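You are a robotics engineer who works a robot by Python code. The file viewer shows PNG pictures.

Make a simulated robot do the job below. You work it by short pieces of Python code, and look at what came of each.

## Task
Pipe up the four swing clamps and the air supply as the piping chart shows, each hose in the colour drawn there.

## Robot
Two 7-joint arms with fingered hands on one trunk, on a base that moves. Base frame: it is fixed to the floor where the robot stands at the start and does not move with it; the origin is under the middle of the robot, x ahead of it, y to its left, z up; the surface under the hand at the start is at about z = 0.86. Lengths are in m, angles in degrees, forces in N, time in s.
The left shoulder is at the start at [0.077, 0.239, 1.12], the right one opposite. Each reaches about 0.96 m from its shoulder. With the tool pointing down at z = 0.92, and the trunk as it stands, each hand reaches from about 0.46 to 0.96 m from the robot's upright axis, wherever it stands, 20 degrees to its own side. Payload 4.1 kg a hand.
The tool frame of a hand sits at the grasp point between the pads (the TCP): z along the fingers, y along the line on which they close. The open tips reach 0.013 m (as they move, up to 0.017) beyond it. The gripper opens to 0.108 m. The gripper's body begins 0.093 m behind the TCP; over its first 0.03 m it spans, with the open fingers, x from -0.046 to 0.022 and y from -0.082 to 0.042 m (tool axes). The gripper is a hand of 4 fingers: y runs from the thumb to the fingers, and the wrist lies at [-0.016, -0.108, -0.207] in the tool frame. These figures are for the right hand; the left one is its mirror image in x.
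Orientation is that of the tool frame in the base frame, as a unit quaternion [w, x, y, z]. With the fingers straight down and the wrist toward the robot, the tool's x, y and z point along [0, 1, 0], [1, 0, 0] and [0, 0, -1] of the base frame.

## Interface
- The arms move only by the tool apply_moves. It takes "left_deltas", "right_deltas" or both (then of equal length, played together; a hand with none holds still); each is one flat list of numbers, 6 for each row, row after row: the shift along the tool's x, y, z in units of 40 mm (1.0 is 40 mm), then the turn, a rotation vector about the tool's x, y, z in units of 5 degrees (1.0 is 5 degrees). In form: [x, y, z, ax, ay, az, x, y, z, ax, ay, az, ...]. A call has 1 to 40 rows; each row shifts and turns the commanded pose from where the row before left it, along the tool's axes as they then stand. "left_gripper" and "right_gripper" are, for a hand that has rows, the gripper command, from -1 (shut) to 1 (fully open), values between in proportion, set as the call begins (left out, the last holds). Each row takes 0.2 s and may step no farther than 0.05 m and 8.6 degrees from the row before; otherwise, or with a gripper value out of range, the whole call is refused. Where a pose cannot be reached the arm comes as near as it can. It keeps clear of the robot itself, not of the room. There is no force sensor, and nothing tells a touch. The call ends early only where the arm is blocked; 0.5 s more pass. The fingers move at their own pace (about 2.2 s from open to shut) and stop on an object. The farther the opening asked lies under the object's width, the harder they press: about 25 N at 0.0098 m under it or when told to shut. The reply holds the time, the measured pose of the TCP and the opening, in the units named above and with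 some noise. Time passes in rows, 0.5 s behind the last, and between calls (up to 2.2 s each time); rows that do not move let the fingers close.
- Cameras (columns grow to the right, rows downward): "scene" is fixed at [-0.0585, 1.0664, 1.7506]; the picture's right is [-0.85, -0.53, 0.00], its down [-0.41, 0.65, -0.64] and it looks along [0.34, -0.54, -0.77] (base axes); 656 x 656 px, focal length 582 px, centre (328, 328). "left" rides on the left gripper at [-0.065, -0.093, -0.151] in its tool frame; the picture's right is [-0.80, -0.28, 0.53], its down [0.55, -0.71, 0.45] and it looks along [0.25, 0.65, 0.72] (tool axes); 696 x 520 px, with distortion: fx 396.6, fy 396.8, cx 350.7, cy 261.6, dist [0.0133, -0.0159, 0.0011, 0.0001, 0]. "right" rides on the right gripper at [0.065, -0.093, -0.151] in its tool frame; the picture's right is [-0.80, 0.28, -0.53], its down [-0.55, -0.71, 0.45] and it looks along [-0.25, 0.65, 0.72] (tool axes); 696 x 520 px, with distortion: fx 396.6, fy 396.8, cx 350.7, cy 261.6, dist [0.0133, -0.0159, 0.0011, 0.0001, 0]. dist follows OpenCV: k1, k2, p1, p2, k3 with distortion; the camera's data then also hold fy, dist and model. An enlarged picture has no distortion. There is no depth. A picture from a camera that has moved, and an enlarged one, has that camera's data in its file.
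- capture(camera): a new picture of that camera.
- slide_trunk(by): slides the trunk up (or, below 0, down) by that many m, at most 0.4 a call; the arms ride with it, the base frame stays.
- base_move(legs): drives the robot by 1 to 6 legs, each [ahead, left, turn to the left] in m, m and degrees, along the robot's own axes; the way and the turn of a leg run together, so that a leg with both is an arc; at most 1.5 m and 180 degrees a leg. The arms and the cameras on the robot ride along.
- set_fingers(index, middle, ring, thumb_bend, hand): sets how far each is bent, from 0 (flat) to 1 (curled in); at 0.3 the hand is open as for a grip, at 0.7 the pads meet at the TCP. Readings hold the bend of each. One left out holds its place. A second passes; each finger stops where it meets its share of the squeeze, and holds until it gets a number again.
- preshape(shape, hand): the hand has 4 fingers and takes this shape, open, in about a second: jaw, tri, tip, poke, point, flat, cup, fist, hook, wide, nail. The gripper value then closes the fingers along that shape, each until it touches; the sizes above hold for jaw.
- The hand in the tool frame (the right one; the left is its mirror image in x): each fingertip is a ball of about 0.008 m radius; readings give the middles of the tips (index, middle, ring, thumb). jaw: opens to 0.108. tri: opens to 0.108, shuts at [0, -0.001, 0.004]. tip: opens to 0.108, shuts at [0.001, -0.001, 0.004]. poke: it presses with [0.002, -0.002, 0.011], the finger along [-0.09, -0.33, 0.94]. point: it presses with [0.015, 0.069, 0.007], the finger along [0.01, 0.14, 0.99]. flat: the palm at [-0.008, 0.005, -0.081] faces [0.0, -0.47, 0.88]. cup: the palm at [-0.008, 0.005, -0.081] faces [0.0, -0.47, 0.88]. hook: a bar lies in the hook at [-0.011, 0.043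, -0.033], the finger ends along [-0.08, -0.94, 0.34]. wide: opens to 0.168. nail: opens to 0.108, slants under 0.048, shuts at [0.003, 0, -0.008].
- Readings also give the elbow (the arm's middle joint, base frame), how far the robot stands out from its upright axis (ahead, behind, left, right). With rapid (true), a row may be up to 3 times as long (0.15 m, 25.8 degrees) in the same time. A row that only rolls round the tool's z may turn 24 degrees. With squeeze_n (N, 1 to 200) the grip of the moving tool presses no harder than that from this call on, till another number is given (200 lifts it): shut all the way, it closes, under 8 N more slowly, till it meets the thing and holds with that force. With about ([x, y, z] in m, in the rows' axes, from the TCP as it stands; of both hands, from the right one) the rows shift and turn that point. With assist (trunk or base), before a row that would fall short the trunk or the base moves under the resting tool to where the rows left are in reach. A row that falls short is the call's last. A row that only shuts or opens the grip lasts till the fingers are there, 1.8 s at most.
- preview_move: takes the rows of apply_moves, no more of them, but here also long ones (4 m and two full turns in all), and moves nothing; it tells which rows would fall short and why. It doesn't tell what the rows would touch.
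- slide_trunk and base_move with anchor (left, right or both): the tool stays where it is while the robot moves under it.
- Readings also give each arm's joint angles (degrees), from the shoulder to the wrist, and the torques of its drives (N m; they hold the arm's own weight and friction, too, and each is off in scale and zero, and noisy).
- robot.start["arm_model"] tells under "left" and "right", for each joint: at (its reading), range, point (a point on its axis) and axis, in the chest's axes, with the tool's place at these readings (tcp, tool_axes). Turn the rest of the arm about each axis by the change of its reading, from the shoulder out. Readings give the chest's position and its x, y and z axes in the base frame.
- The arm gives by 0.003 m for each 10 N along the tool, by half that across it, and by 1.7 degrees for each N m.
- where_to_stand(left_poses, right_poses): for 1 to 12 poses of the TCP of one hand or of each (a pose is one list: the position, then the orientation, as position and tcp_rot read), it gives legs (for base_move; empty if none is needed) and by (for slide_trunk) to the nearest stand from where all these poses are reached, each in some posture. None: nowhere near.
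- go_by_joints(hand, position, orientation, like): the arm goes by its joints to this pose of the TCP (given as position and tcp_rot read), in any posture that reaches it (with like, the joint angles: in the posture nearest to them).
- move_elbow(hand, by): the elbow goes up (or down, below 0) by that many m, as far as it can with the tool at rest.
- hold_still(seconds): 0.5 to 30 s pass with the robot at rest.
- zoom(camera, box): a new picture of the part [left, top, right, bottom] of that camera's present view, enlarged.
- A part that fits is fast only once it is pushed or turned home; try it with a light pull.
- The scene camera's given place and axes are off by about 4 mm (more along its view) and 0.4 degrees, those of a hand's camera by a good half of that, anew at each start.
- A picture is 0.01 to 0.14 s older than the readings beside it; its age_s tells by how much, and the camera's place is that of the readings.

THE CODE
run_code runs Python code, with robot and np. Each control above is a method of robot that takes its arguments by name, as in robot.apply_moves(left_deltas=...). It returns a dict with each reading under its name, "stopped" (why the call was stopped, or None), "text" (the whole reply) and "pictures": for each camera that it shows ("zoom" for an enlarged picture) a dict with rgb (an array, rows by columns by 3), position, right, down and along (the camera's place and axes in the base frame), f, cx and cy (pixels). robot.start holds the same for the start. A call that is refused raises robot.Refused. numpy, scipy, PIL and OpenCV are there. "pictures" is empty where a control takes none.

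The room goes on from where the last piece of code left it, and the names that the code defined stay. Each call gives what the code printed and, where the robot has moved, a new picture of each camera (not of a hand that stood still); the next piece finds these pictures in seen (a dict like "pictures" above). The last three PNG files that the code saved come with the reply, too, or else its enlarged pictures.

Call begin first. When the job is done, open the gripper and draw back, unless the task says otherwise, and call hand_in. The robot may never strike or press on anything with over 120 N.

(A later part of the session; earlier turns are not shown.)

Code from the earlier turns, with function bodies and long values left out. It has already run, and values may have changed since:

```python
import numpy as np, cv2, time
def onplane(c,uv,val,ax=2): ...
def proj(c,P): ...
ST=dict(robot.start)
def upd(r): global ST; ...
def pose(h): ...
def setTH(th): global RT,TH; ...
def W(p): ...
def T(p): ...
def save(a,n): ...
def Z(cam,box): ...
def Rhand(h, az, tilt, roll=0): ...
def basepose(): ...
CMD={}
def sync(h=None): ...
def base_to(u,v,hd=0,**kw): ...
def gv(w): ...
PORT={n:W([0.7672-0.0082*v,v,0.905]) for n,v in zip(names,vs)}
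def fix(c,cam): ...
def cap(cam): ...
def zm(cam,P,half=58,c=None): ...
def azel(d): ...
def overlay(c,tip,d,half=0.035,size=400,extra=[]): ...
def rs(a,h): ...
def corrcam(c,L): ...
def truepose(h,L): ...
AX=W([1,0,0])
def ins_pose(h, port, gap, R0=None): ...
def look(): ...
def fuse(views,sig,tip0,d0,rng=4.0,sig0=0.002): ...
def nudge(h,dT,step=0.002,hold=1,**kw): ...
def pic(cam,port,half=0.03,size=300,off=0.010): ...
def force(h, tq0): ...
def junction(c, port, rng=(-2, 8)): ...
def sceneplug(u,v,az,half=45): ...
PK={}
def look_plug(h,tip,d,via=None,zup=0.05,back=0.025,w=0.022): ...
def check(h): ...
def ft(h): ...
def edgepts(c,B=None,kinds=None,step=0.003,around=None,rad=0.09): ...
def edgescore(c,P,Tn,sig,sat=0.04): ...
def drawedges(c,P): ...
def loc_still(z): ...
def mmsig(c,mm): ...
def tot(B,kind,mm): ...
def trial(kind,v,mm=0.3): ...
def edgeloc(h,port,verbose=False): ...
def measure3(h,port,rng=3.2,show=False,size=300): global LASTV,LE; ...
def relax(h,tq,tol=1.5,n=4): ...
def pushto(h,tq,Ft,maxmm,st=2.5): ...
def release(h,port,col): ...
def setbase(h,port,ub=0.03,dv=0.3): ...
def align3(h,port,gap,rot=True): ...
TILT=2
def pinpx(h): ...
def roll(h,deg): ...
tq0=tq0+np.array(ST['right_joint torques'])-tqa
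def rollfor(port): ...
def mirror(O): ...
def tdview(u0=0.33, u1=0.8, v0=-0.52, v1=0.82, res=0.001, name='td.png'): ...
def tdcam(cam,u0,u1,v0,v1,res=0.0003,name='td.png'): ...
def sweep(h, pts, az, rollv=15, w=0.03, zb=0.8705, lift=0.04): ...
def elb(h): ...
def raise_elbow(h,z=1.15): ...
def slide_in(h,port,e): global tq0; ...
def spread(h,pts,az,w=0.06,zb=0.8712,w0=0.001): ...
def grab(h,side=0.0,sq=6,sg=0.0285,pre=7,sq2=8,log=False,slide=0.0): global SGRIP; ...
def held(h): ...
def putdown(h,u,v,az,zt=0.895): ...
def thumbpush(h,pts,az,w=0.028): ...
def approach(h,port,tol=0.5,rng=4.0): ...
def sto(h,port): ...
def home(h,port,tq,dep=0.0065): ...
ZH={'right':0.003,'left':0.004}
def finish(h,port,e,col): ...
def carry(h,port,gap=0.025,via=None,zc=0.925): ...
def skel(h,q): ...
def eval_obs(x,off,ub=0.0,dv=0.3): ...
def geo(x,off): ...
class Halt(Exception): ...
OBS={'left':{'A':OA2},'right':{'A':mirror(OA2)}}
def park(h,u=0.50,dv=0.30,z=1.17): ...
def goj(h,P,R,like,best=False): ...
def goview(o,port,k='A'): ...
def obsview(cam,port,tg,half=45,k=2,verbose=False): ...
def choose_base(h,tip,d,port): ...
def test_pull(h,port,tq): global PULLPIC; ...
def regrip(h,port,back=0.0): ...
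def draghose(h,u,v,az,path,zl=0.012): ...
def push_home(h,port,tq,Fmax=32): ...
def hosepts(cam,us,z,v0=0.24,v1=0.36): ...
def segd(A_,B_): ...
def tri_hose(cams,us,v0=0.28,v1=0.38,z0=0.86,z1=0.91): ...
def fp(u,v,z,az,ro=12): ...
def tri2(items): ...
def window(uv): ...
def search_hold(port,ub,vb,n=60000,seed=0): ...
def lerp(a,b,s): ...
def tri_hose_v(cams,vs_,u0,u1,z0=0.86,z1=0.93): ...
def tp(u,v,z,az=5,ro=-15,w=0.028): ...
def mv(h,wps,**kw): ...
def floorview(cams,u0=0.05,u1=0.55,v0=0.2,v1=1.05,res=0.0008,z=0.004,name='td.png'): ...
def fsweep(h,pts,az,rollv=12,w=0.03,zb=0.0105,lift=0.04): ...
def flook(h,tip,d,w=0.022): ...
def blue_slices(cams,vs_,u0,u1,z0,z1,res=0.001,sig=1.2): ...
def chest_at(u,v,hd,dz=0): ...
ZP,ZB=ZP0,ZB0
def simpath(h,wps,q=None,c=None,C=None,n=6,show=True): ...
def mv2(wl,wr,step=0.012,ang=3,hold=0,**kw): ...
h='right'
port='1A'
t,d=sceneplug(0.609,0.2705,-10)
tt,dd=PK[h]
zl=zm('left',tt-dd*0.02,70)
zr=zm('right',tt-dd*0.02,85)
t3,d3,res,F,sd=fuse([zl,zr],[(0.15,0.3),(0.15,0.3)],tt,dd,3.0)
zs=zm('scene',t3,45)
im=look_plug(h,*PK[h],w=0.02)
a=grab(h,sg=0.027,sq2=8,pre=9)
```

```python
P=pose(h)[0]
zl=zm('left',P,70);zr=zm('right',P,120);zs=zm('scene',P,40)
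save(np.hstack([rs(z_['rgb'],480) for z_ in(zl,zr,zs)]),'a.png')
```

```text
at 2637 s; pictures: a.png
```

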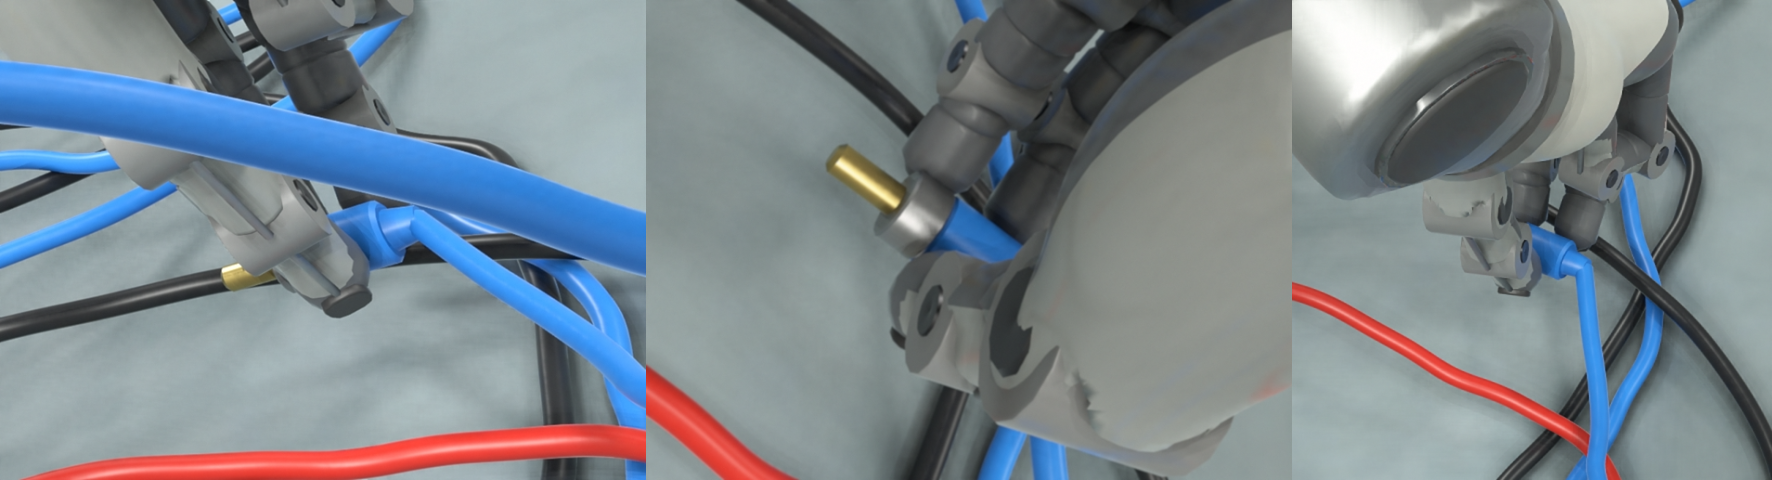

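```python
p1,R1=ins_pose(h,port,0.022,Rhand(h,0,TILT));p0,R0=CMD[h]
mv(h,[(np.r_[p0[:2],0.925],R0),(np.r_[(p1-AX*0.025)[:2],0.925],R1),(p1,R1)],step=0.014,ang=4,hold=1)
a=check(h)
def approach2(h,port,tol=1.1,rng=4.0):
    t,d=measure3(h,port,rng=rng);az,el=azel(d)
    if not held(h) or abs(el)>7 or abs(az)>8: print('BAD GRIP');return None
    align3(h,port,0.005)
    for i in range(3):
        if not held(h): print('LOST');return None
        t,d=measure3(h,port);e=T(t-PORT[port]);ang=np.degrees(np.arccos(min(1,d@AX)))
        if ang>7: print('BAD GRIP');return None
        if np.hypot(e[1],e[2])<tol*1e-3 and ang<3.5 and e[0]>-0.008 or i==2: break
        align3(h,port,0.004,rot=ang>2)
    return e
e=approach2(h,port);print(e);A=[a,LASTV]
if e is not None:
    ok,B=slide_in(h,port,e);A+=B;print(ok)
save(np.hstack(A),'a.png')
```

```text
right at [0.7112 0.2636 0.9133] err mm [-0.9  2.1 -1.1] deg [0.2 0.2 0. ] w 0.0145 q [  89.   40. -113.   52.  -94.   79.  -62.]
held? score 0.56 tip [27.2  2.5  4.7] dir [ 0.997  0.062 -0.006] w 0.0145 [ 13.2  13.  -11.5]
tip-port [-22.7    1.73  -3.4 ] az,el [-0.8 -1.7] [('r', 0.57, 0.0, -0.1), ('l', 0.42, -0.0, 0.1)] n 1 edge 0.58 [ 0.4 -0.1 -1. ] inhand [27.   3.1  5.7] w 0.0145
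tip-port [-4.23 -1.27 -0.46] az,el [0.5 1.5] [('r', 0.53, 0.1, -0.2), ('l', 0.4, -0.0, 0.2)] n 1 edge 0.6 [-0.4  1.2 -1.3] inhand [27.2  3.8  4.8] w 0.0123
tip-port [-4.16  0.37 -0.81] az,el [ 0.7 -0.2] [('r', 0.53, 0.0, -0.1), ('l', 0.46, -0.0, 0.1)] n 1 edge 0.61 [-1.1 -0.   0.1] inhand [27.1  2.6  6.6] w 0.0116
[-0.0042  0.0004 -0.0008]
[(-0.5, -0.1), (0.5, -0.0), (1.5, 0.6), (2.5, 0.6), (4.0, 1.8), (5.5, 4.1), (7.0, 3.8), (8.5, 4.9), (9.7, 4.9), (10.9, 7.6)] [ 7.6 -0.4 -0.3]
True
at 2656 s; pictures: scene, right, a.png
```

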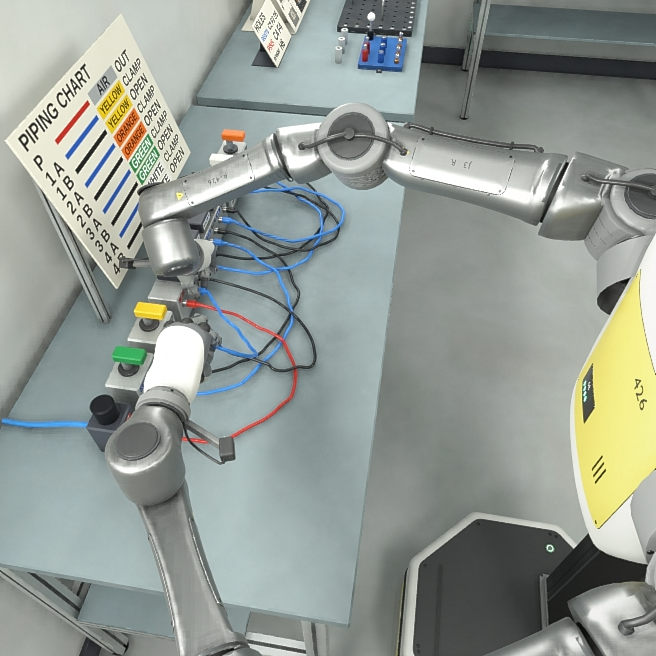

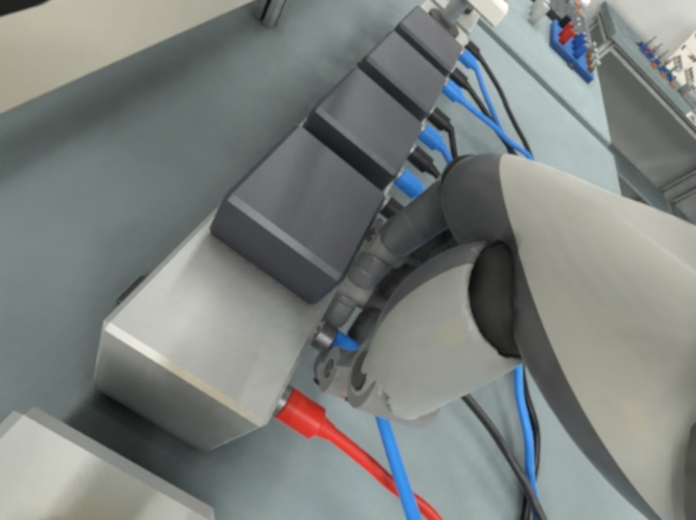

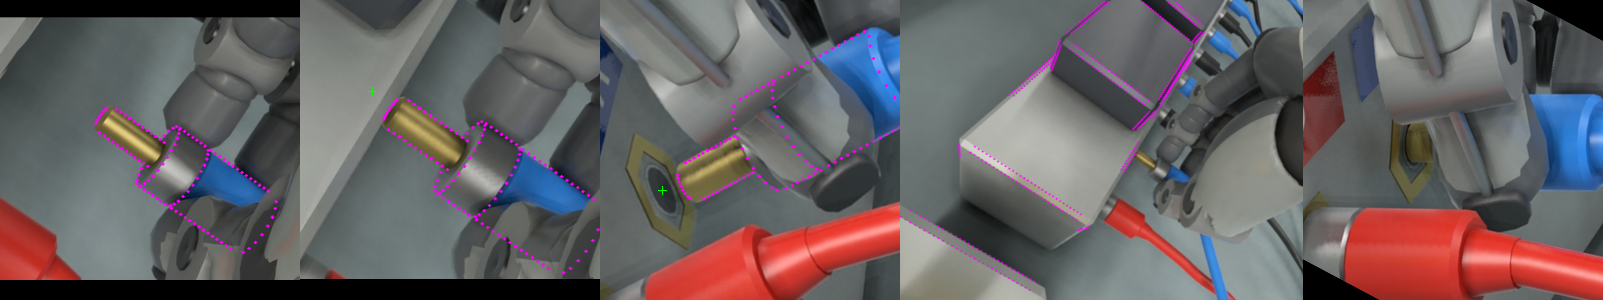

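```python
ok,B=home(h,port,tq0);print(ok);save(np.hstack(B),'a.png')
```

```text
relax [0.5 1.  0.7]
standoff before (5.05, 0.1)
PLUG NOT SEEN
False
at 2661 s; pictures: scene, right, a.png
```

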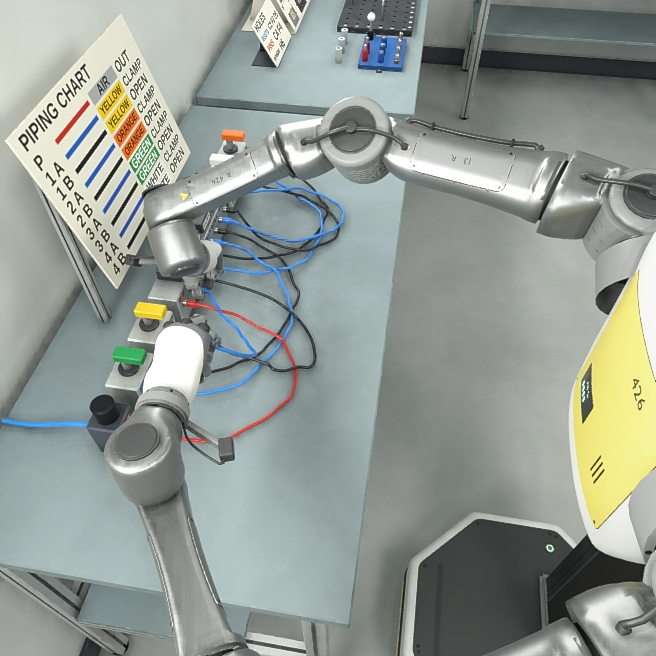

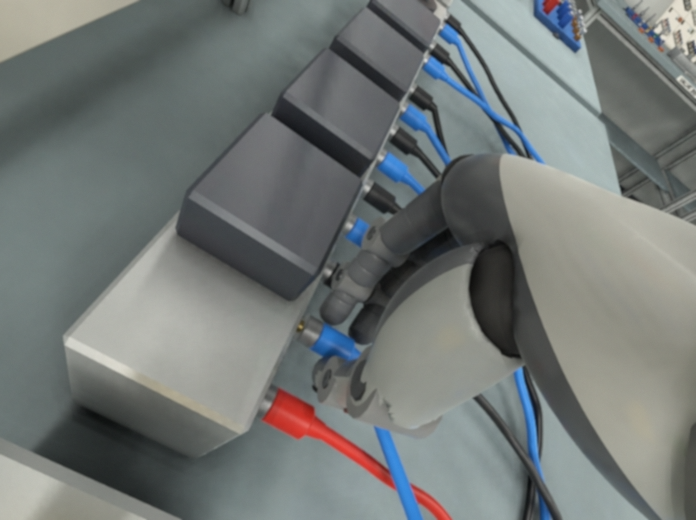

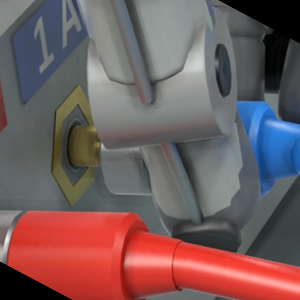

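```python
L=edgeloc(h,port);zr=corrcam(zm(h,PORT[port]-AX*0.012,60),L);j0=junction(zr,port,(3,12));print(j0)
du=0.0139-j0[0]*1e-3-0.0065 if j0[1]>0.5 else 0.001
print('du',du)
if abs(du)>0.0006: nudge(h,[float(np.clip(du,-0.002,0.003)),0,0])
tq=np.array(ST[h+'_joint torques']);tq1=tq
upd(robot.apply_moves(right_deltas=[0]*6*4,right_gripper=-1,squeeze_n=22));print('closed',force(h,tq),ST[h+'_grip_width'],ft(h))
print('push',pushto(h,tq,24,22));print(force(h,tq))
save(np.hstack([pic('left',port,half=0.026,off=0.014),pic('right',port,half=0.026,off=0.014),pic('scene',port,half=0.026,off=0.014)]),'a.png')
```

```text
(7.0, 2.87)
du 0.0003999999999999993
closed [ 5.9  6.9 -1.1] 0.0019 [ 13.1   7.3   5.5 -12.8   1.7   3.1   0.6 -16.2   3. ]
push [(2.5, 9.0), (5.0, 17.2), (7.5, 23.1)]
[23.1  6.8  0.1]
at 2666 s; pictures: scene, right, a.png
```

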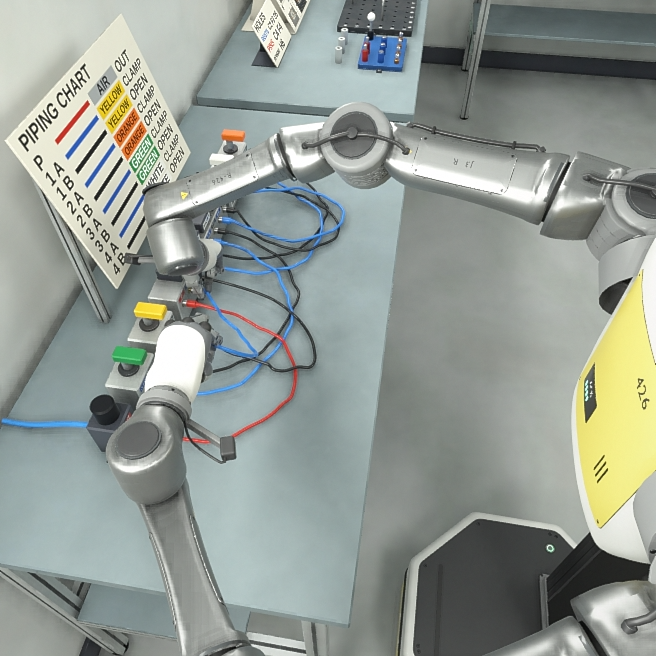

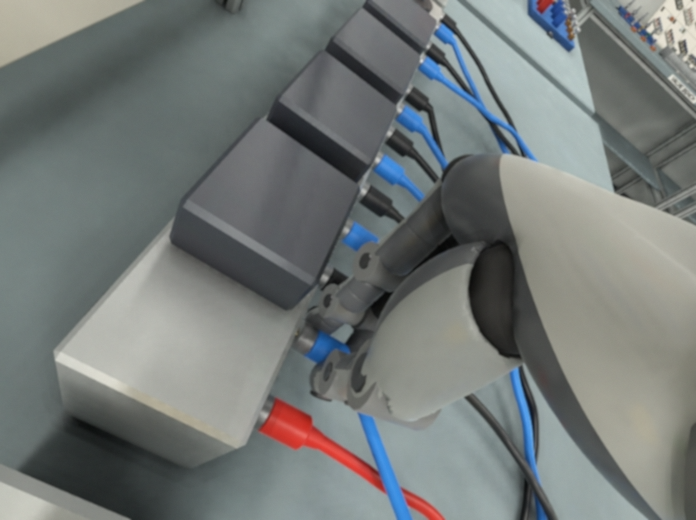

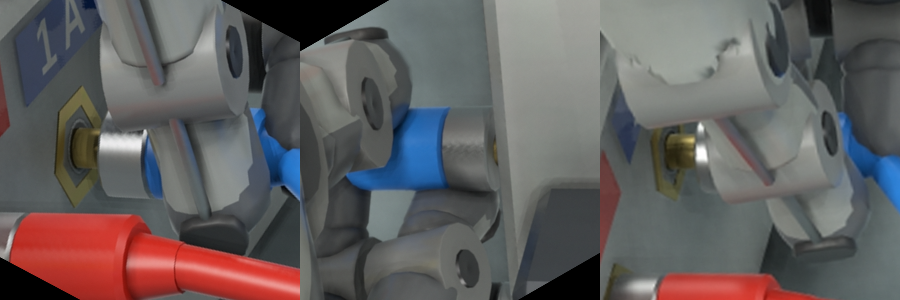

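```python
nudge(h,[-0.004,-0.0017,0],step=0.0015);print(force(h,tq),sto(h,port),ft(h))
for i in range(9):
    F=force(h,tq)
    if F[0]>27: break
    nudge(h,[0.0016,-np.clip(F[1],-4,4)*0.00015,-np.clip(F[2],-4,4)*0.00015],step=0.0008,hold=0);j=sto(h,port);print(j,force(h,tq),end=' | ')
    if j[0]<1.5 and j[1]>0.55 and force(h,tq)[0]>20: break
print(ft(h))
save(np.hstack([pic('left',port,half=0.026,off=0.014),pic('right',port,half=0.026,off=0.014),pic('scene',port,half=0.026,off=0.014)]),'a.png')
```

```text
[13.3  4.7  0.6] (5.9, 0.69) [ 12.9   4.7   4.7  -8.9   0.9   3.9  -0.9 -16.6   3.2]
(5.4, 0.65) [15.   4.2 -0.5] | (5.15, 0.62) [19.4  3.5 -1. ] | (4.95, 0.68) [22.7  3.3 -0.7] | (4.65, 0.64) [26.   3.  -0.8] | (4.35, 0.62) [29.6  2.9 -0.4] | [ 11.7   4.3   4.9  -8.7  -0.8   4.5  -0.3 -18.4   5. ]
at 2673 s; pictures: scene, a.png
```

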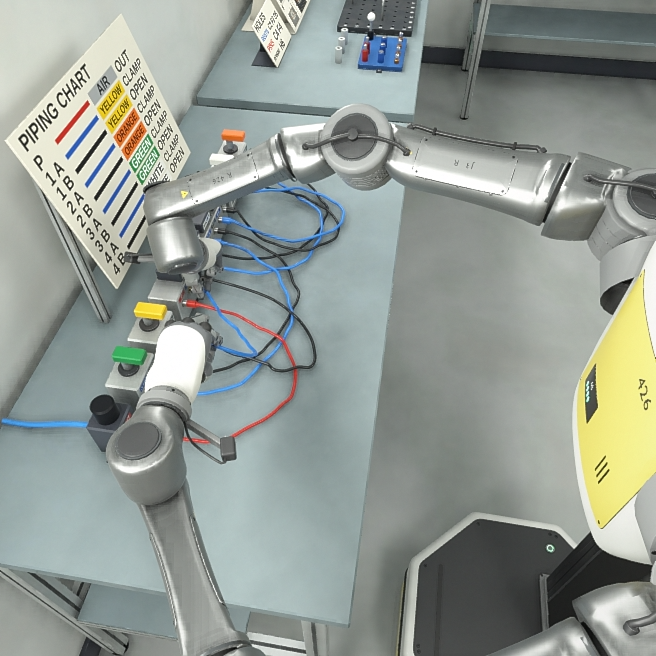

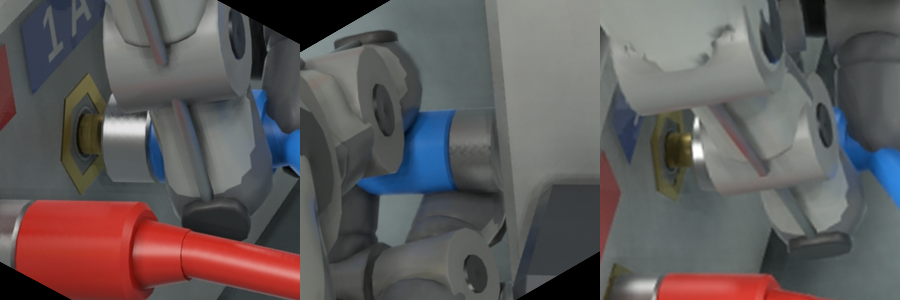

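```python
print(pushto(h,tq,3,14,st=4));print(relax(h,tq,tol=2))
upd(robot.apply_moves(right_deltas=[0]*6*3,right_gripper=gv(0.018)))
L=edgeloc(h,port);zr=corrcam(zm(h,PORT[port]-AX*0.012,60),L);j0=junction(zr,port,(2,12));print(j0)
p0,R0=truepose(h,L);R=Rhand(h,0,3);dep=0.0139-j0[0]*1e-3
print('now in hand',np.round(R0.T@(PORT[port]+AX*dep-p0)*1000,1))
p=PORT[port]+AX*(dep-0.0325)-R@np.array([0,-0.0028,ZH[h]])
CMD[h]=(p0,R0);mv(h,[(p,R)],step=0.003,ang=2,hold=2,quiet=True)
L=edgeloc(h,port);p0,R0=truepose(h,L);print('now in hand',np.round(R0.T@(PORT[port]+AX*dep-p0)*1000,1))
save(np.hstack([pic('left',port,half=0.026,off=0.014),pic('right',port,half=0.026,off=0.014),pic('scene',port,half=0.026,off=0.014)]),'a.png')
```

```text
[]
[ 1.4 -0.4 -0.8]
(5.45, 4.03)
now in hand [36.4 -5.4  8.1]
now in hand [33.2 -4.6  3.5]
at 2680 s; pictures: scene, right, a.png
```

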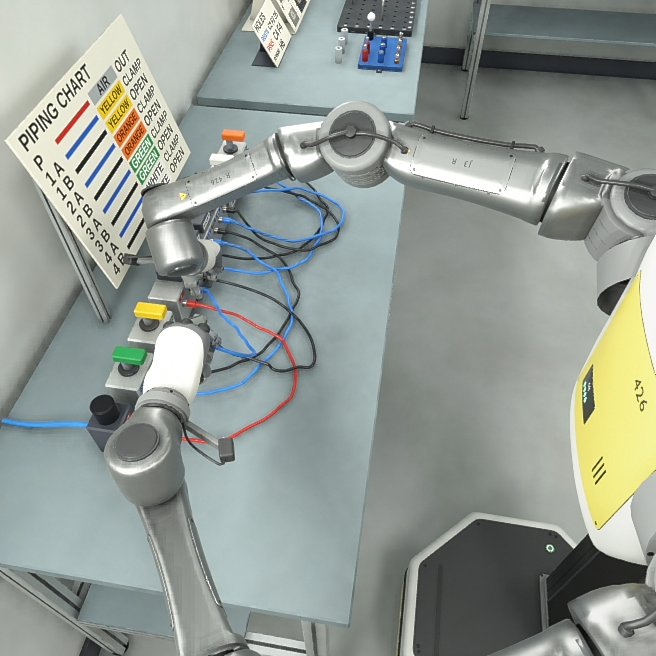

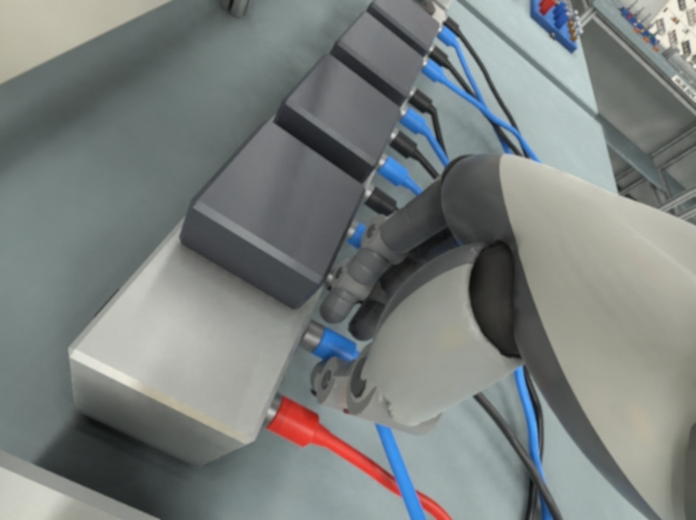

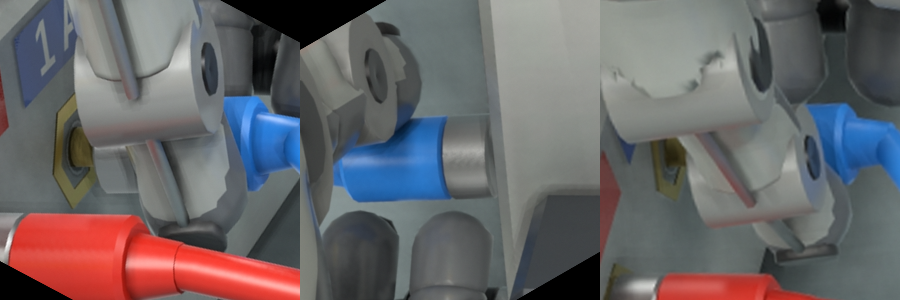

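```python
nudge(h,[0.0003,0.0017,0],hold=2)
tq=np.array(ST[h+'_joint torques']);tq1=tq
upd(robot.apply_moves(right_deltas=[0]*6*4,right_gripper=-1,squeeze_n=18));print('closed',force(h,tq),ST[h+'_grip_width'],ft(h))
for i in range(14):
    F=force(h,tq)
    if F[0]>30: break
    nudge(h,[0.0018,-np.clip(F[1],-4,4)*0.00015,-np.clip(F[2],-4,4)*0.00015],step=0.0009,hold=0);j=sto(h,port);print(j,force(h,tq),end=' | ')
    if j[0]<1.5 and j[1]>0.55 and force(h,tq)[0]>20: break
print(ft(h))
save(np.hstack([pic('left',port,half=0.026,off=0.014),pic('right',port,half=0.026,off=0.014),pic('scene',port,half=0.026,off=0.014)]),'a.png')
```

```text
closed [1.8 3.1 3.8] 0.0032 [  9.9   7.8   5.7  -9.3   6.6   4.2   0.2 -15.1   3.3]
(2.7, 0.09) [4.4 1.8 3.5] | (1.8, 0.1) [9.8 1.4 2.1] | (0.95, 0.09) [13.4  2.9  3.4] | (0.25, 0.09) [19.1  1.3  2.2] | (-0.8, 0.1) [21.2  0.6  1.6] | (-1.95, 0.08) [26.7  1.4  0.9] | (1.6, 0.05) [33.   0.6 -0.8] | [ 10.2   5.4   4.5 -10.7   4.4   4.   -0.3 -18.3   4.6]
at 2692 s; pictures: scene, right, a.png
```

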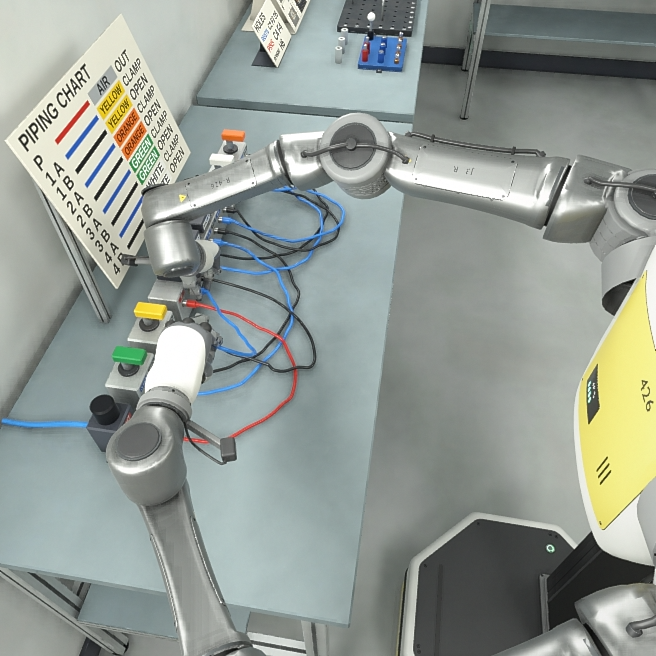

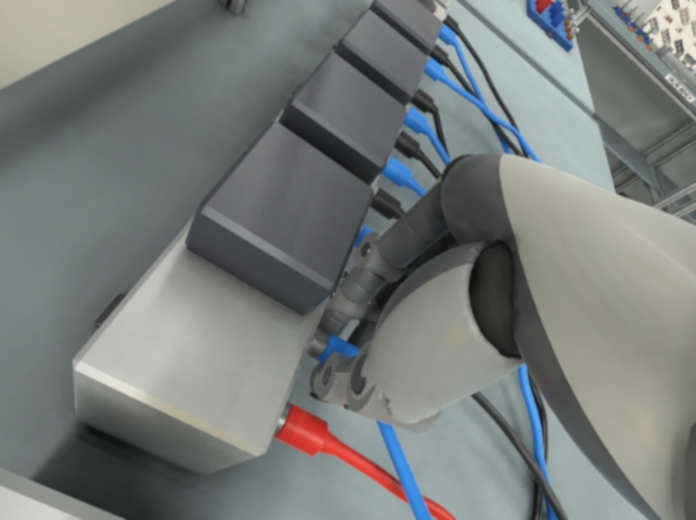

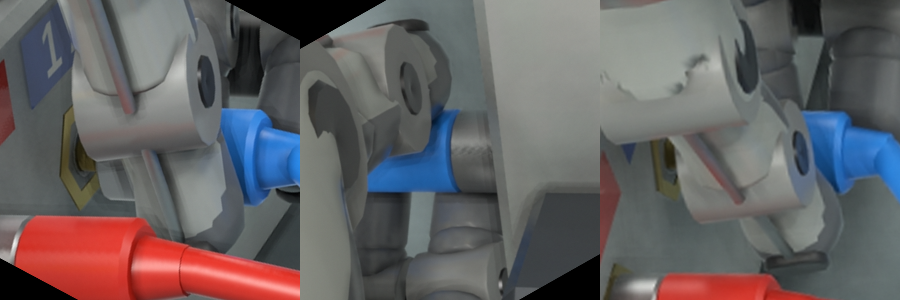

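```python
def sto_own(h,port):
    L=edgeloc(h,port);zr=corrcam(zm(h,PORT[port]-AX*0.012,60),L);p0,R0=truepose(h,L)
    return junction(zr,port,(-2,8)),np.round(T(p0-PORT[port])*1000,1)
print(sto_own(h,port),force(h,tq))
for i in range(4):
    F=force(h,tq)
    if F[0]>40: break
    nudge(h,[0.0012,0,0],step=0.0006,hold=0);j=sto_own(h,port);print(j,force(h,tq))
    if j[0][0]<1.6: break
save(np.hstack([pic('left',port,half=0.026,off=0.014),pic('right',port,half=0.026,off=0.014),pic('scene',port,half=0.026,off=0.014)]),'a.png')
```

```text
((4.85, 2.33), array([-22. ,  -6.7,   0.2])) [33.   0.6 -0.8]
((4.7, 2.38), array([-22.6,  -6.9,  -0.1])) [35.8  0.5 -1.3]
((0.1, 2.2), array([-17.3,  -5.3,   1.9])) [24.2  0.8 -3. ]
at 2694 s; pictures: scene, right, a.png
```

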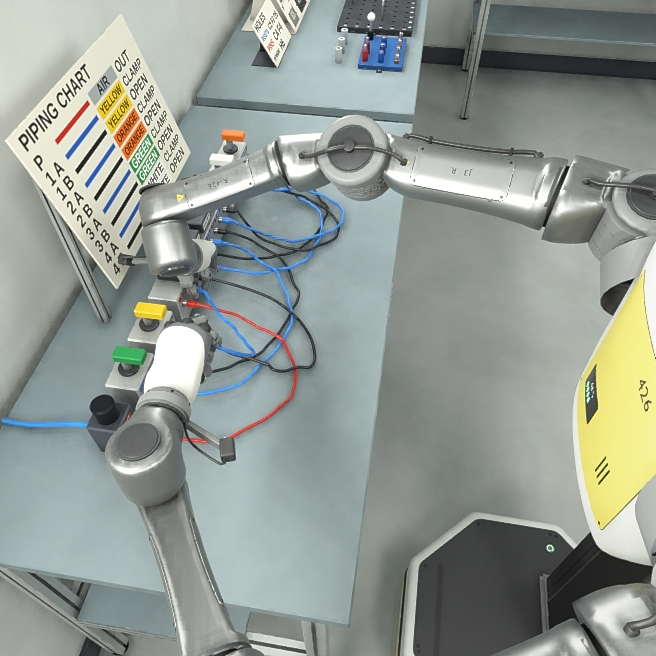

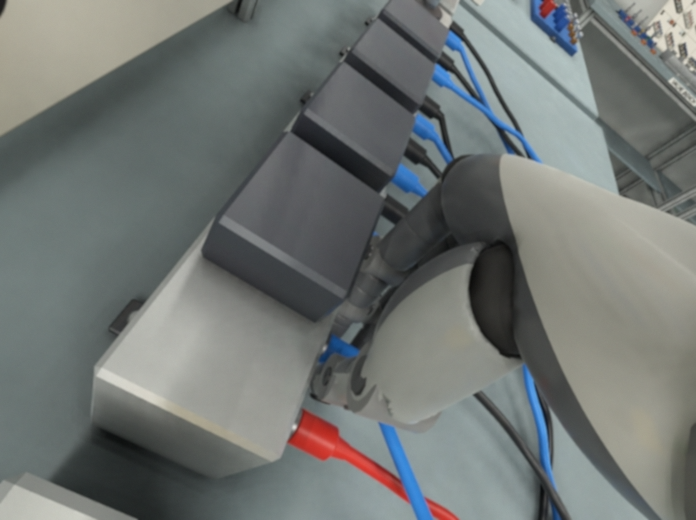

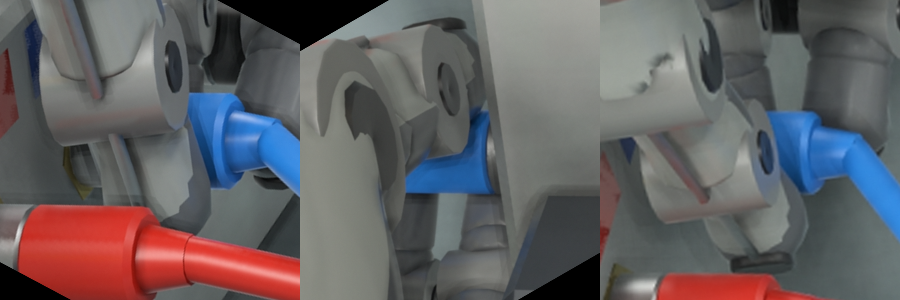

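```python
print('pull',pushto(h,tq,-6,22,st=4));print(sto_own(h,port),force(h,tq));a=pic('right',port,half=0.026,off=0.014)
print('push',pushto(h,tq,16,14,st=4));print('relax',relax(h,tq,tol=2.5))
B=release(h,port,'blue');save(np.hstack([a]+B),'a.png')
```

```text
pull [(4.0, 12.7), (8.0, 2.2), (11.2, -3.5), (12.1, -6.3)]
((0.4, 2.81), array([-18.2,  -5.2,   1.1])) [-6.3  3.   0.1]
push [(4.0, 0.6), (8.0, 11.4), (9.8, 17.4)]
relax [-0.2  0.2 -0.1]
standoff (1.15, 0.87) -1 (0.6, 0.94)
at 2712 s; pictures: scene, right, a.png
```

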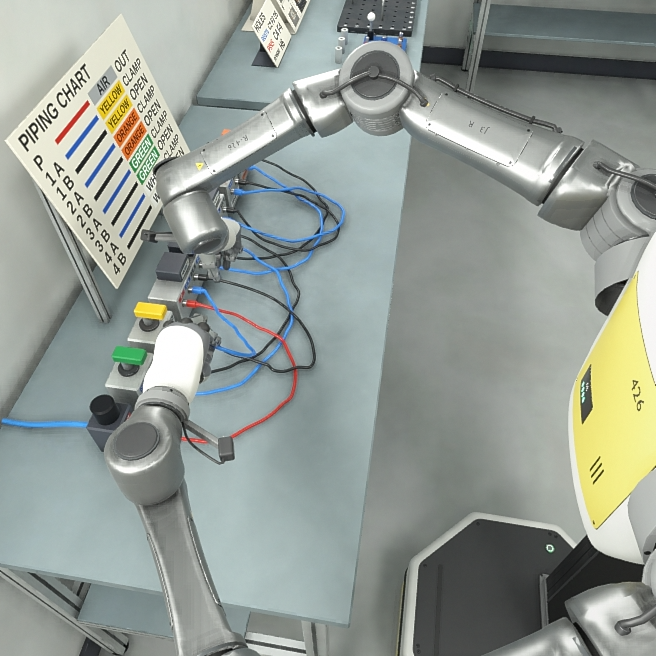

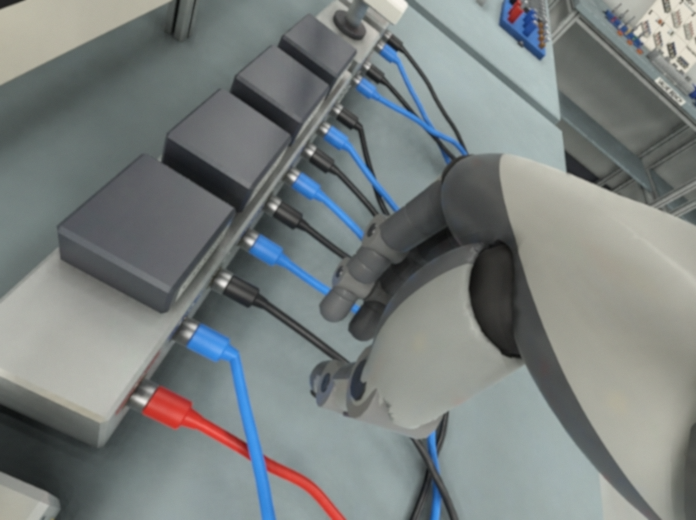

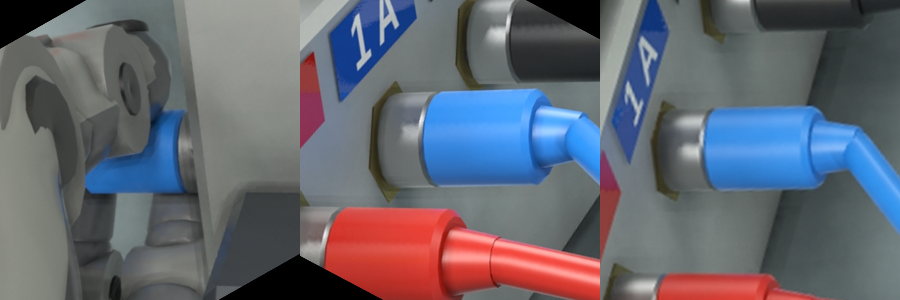

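```python
mv('right',[(W([0.60,0.15,1.05]),Rhand('right',20,5))],step=0.025,ang=5)
WL=[(W([0.57,0.51,1.10]),Rhand('left',-145,-3,30)),(W([0.53,0.51,1.05]),Rhand('left',-110,-3,12)),(W([0.50,0.49,0.95]),Rhand('left',-115,0,12)),(W([0.485,0.46,0.88]),Rhand('left',-120,0,10))]
simpath('left',WL)
mv('left',WL[:2],step=0.012,ang=3,hold=3)
```

```text
right at [0.5985 0.1458 1.0512] err mm [-1.5 -4.2  1.2] deg [ 0.2 -0.2 -0. ] w 0.0194 q [ 106.   76. -118.   94. -106.   72.  -67.]
left [0.57 0.51 1.1 ] [ 102.   47. -114.  115.  -17.  -29.  124.] min margin 29 e 0.0 elbow [0.41 0.97 1.38]
left [0.53 0.51 1.05] [ 111.   31. -113.  126.   35.  -66.  122.] min margin 18 e 0.002 elbow [0.42 0.85 1.41]
left [0.5  0.49 0.95] [ 69.  26. -89. 121.  15. -82.  93.] min margin 19 e 0.002 elbow [0.42 0.9  1.14]
left [0.485 0.46  0.88 ] [ 44.  14. -73. 111.   3. -80.  65.] min margin 25 e 0.001 elbow [0.33 0.87 0.98]
left at [0.5314 0.5104 1.049 ] err mm [ 1.4  0.4 -1. ] deg [ 0.4  0.1 -0.2] w 0.0 q [ 112.   30. -114.  126.   35.  -65.  123.]
at 2721 s; pictures: scene, right, left
```

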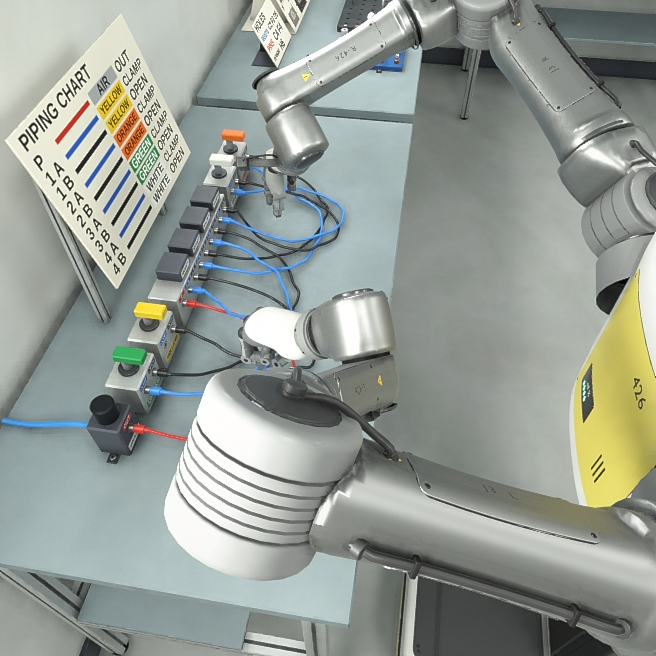

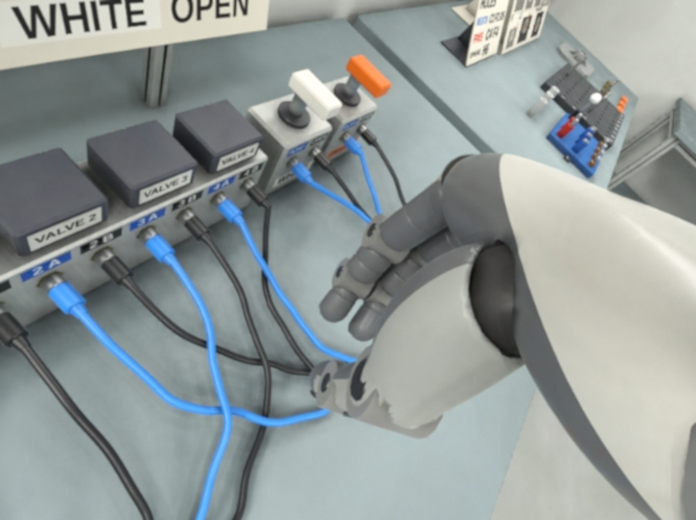

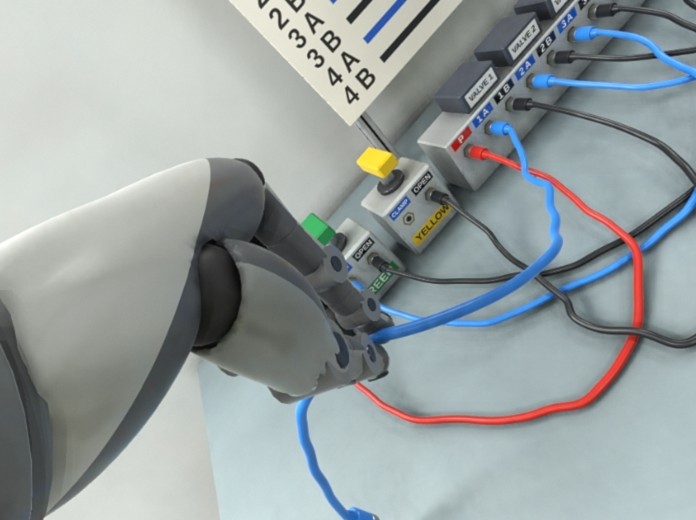

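```python
r=upd(robot.base_move(legs=[[-0.09,0,0]],anchor='left'));sync();print(r.get('stopped'),basepose(),T(pose('left')[0]),elb('left'))
simpath('left',WL[2:])
mv('left',[(W([0.515,0.51,0.99]),Rhand('left',-113,0,8))],step=0.008,ang=3,hold=2)
print(elb('left'))
```

```text
None (array([-0.1201,  0.6073]), np.float64(-1.0000000000000036)) [0.5308 0.5077 1.0492] [0.3346 0.8568 1.4086]
left [0.5  0.49 0.95] [  90.   28. -108.  108.   22.  -57.  109.] min margin 34 e 0.0 elbow [0.36 0.88 1.27]
left [0.485 0.46  0.88 ] [  82.   22. -108.   99.   18.  -53.  105.] min margin 38 e 0.0 elbow [0.35 0.85 1.21]
left at [0.5123 0.5129 0.9899] err mm [-2.7  2.9 -0.1] deg [-0.3 -0.3  0.1] w 0.0 q [ 103.   30. -116.  110.   32.  -50.  114.]
[0.3436 0.8699 1.3609]
at 2729 s; pictures: scene, right, left
```

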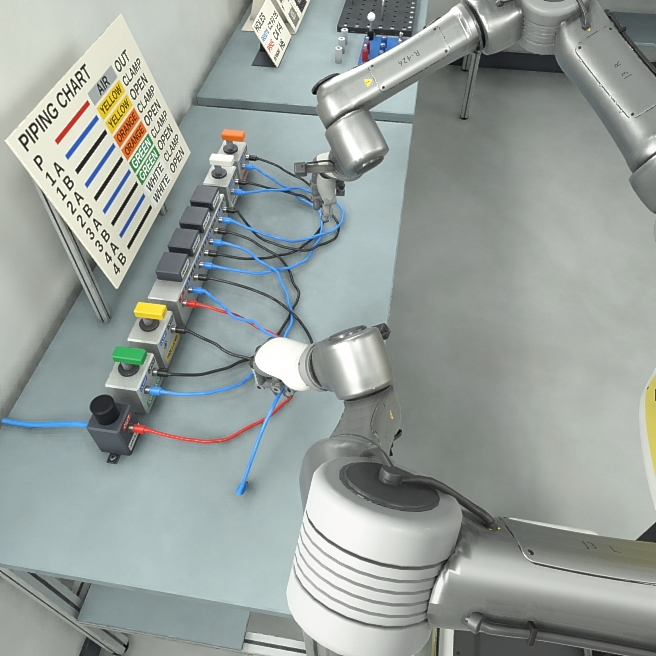

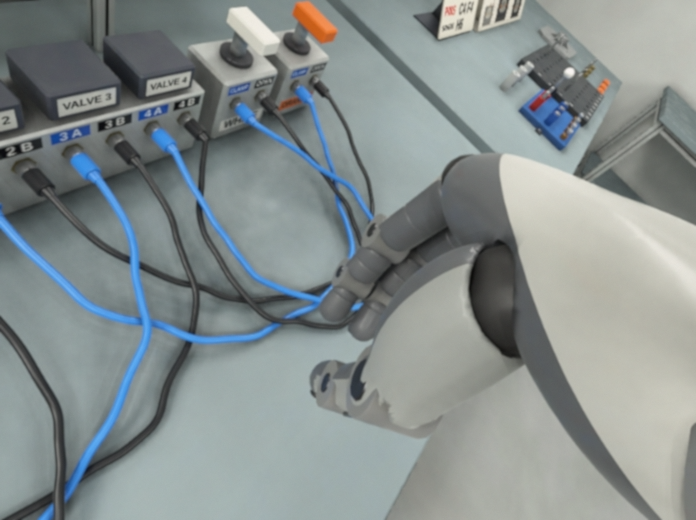

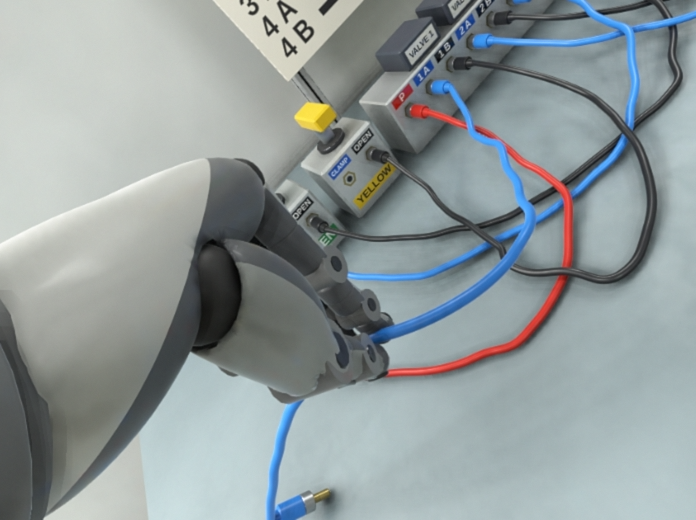

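```python
cs=cap('scene');P=onplane(cs,(242,489),0.875);print(T(P))
zs=zm('scene',P,45);zl=fix(Z('left',[220,400,400,520]),'left')
save(np.hstack([rs(zs['rgb'],450),rs(zl['rgb'],450)]),'a.png')
```

```text
[0.5602 0.6371 0.875 ]
at 2729 s; pictures: a.png
```

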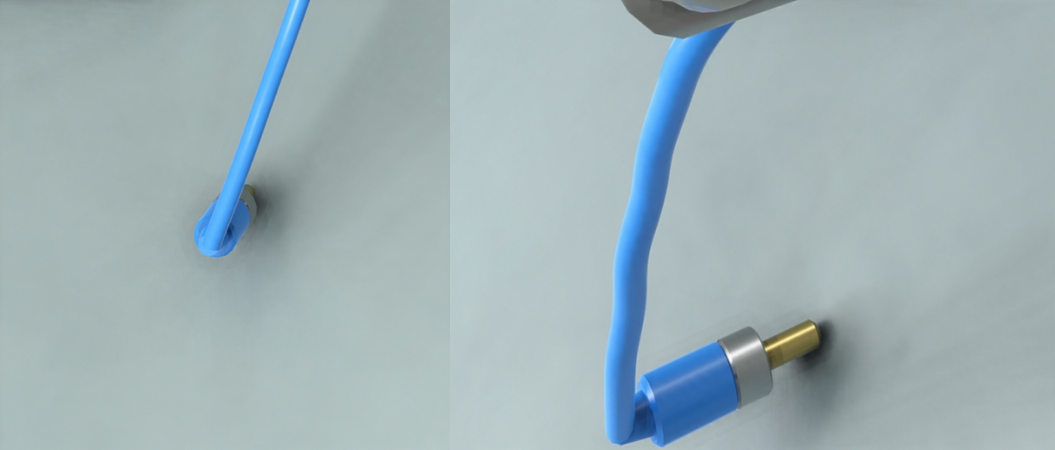

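```python
mv('left',[(W([0.503,0.47,0.992]),Rhand('left',-113,0,8)),(W([0.493,0.43,0.975]),Rhand('left',-113,0,8))],step=0.005,ang=3,hold=2)
cs=cap('scene');zs=zm('scene',W([0.55,0.60,0.875]),60);zl=fix(Z('left',[180,380,390,520]),'left')
save(np.hstack([rs(zs['rgb'],450),rs(zl['rgb'],450)]),'a.png')
```

```text
left at [0.4892 0.4324 0.9744] err mm [-3.8  2.4 -0.6] deg [-0.2 -0.3 -0.1] w 0.0 q [ 104.   19. -114.  104.   36.  -53.  117.]
at 2734 s; pictures: scene, left, a.png
```

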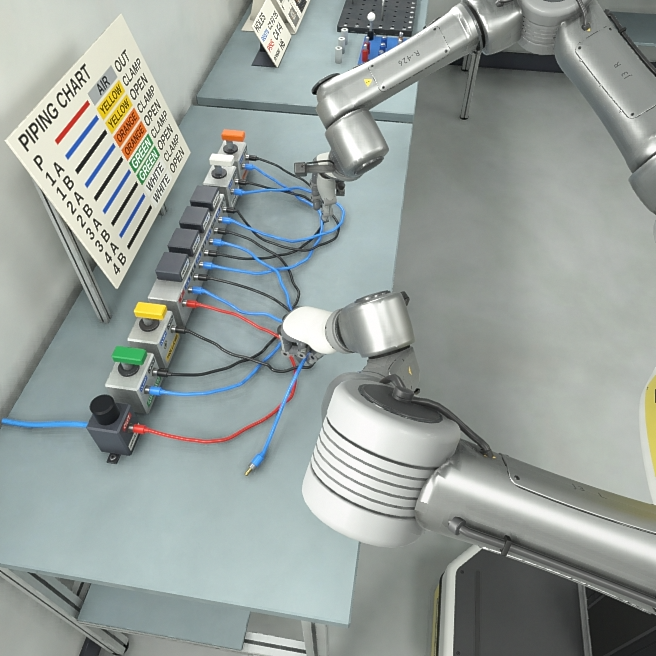

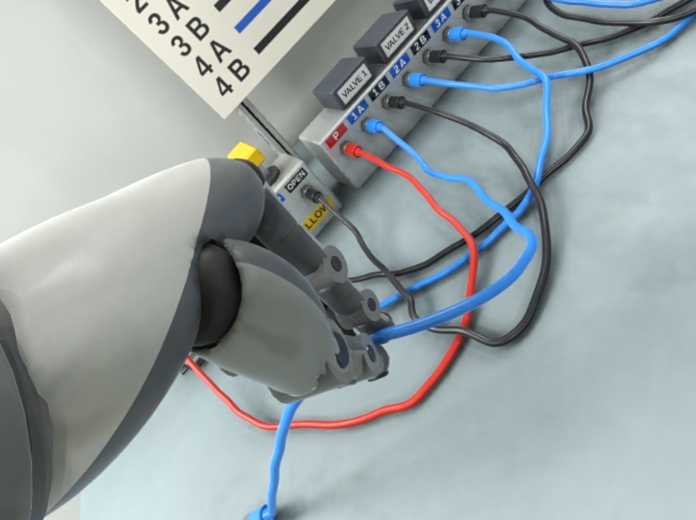

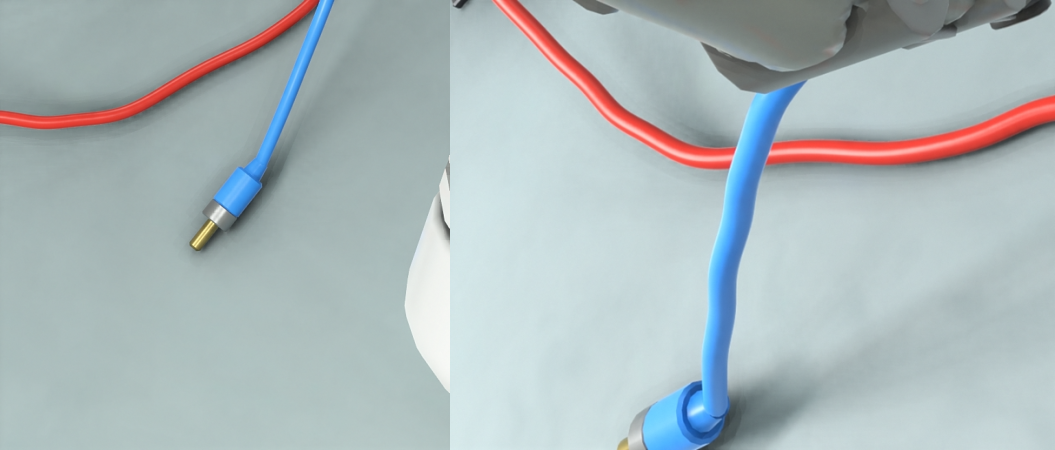

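```python
mv('left',[(W([0.485,0.425,0.93]),Rhand('left',-115,0,6)),(W([0.478,0.43,0.882]),Rhand('left',-118,0,4))],step=0.006,ang=3,hold=2)
upd(robot.apply_moves(left_deltas=[0]*6*4,left_gripper=gv(0.03),squeeze_n=200))
nudge('left',[0,0,0.10],step=0.01,hold=3)
```

```text
left at [0.476  0.4332 0.8817] err mm [-2.   3.2 -0.3] deg [-0.2 -0.2  0.1] w 0.0 q [  95.   15. -118.   97.   30.  -48.  115.]
at 2743 s; pictures: scene, left
```

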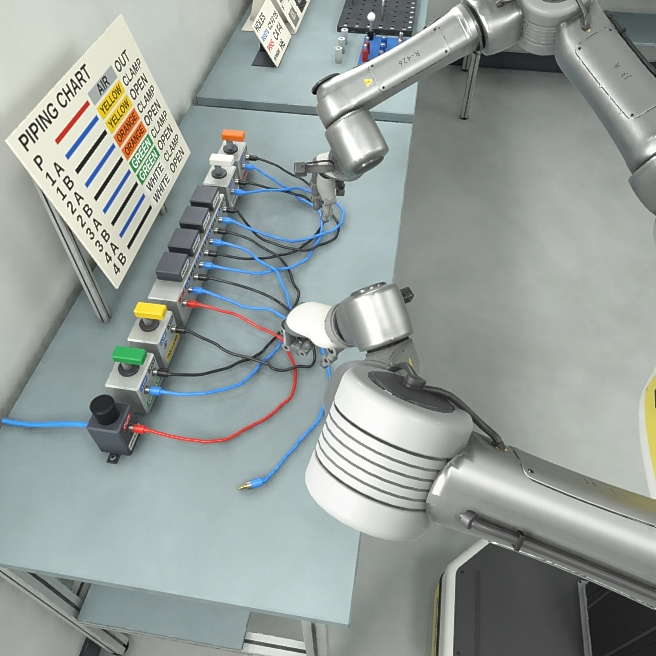

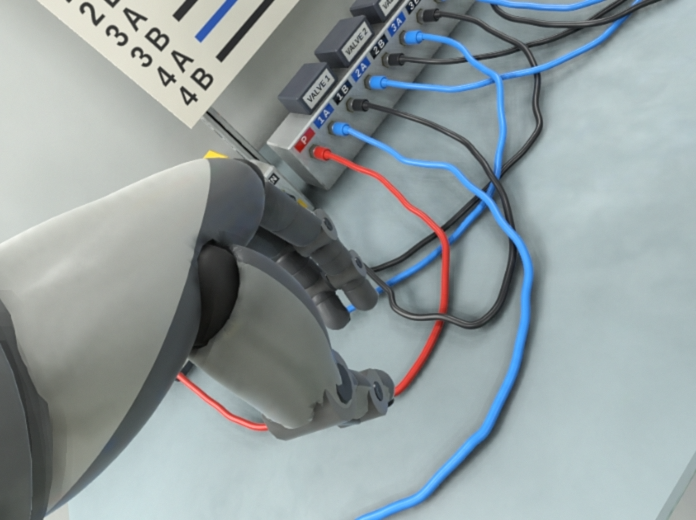

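```python
port='YC';O=OBS['left']['A'];print(T(O[0]),T(PORT[port]+O[0]),np.round(RT.T@O[1],2))
mv('left',[(W([0.50,0.60,1.10]),Rhand('left',-115,0,6))],step=0.025,quiet=True)
park('left',dv=0.45,z=1.2)
base_to(-0.005,0.70,0)
cs=cap('scene');P=onplane(cs,(243,487),ZP);print(T(P))
t,d=sceneplug(*T(P)[:2],35)
tdview(u0=0.36,u1=0.82,v0=0.15,v1=0.80,res=0.0007)
```

```text
[-0.2157  0.2951  0.0942] [0.5456 0.6964 1.004 ] [[-0.58  0.66 -0.48]
 [ 0.28 -0.39 -0.88]
 [-0.77 -0.64  0.04]]
left q [ 83. 121. -78. 135.  86. -48.  69.] elbow [-0.0847  1.1983  1.3887]
base (array([-0.0059,  0.7   ]), np.float64(-0.40000000000000213))
[0.5613 0.6302 0.867 ]
scene: tip [0.5681 0.6334 0.867 ] az 27.1 0.66
at 2750 s; pictures: scene, right, left, td.png
```

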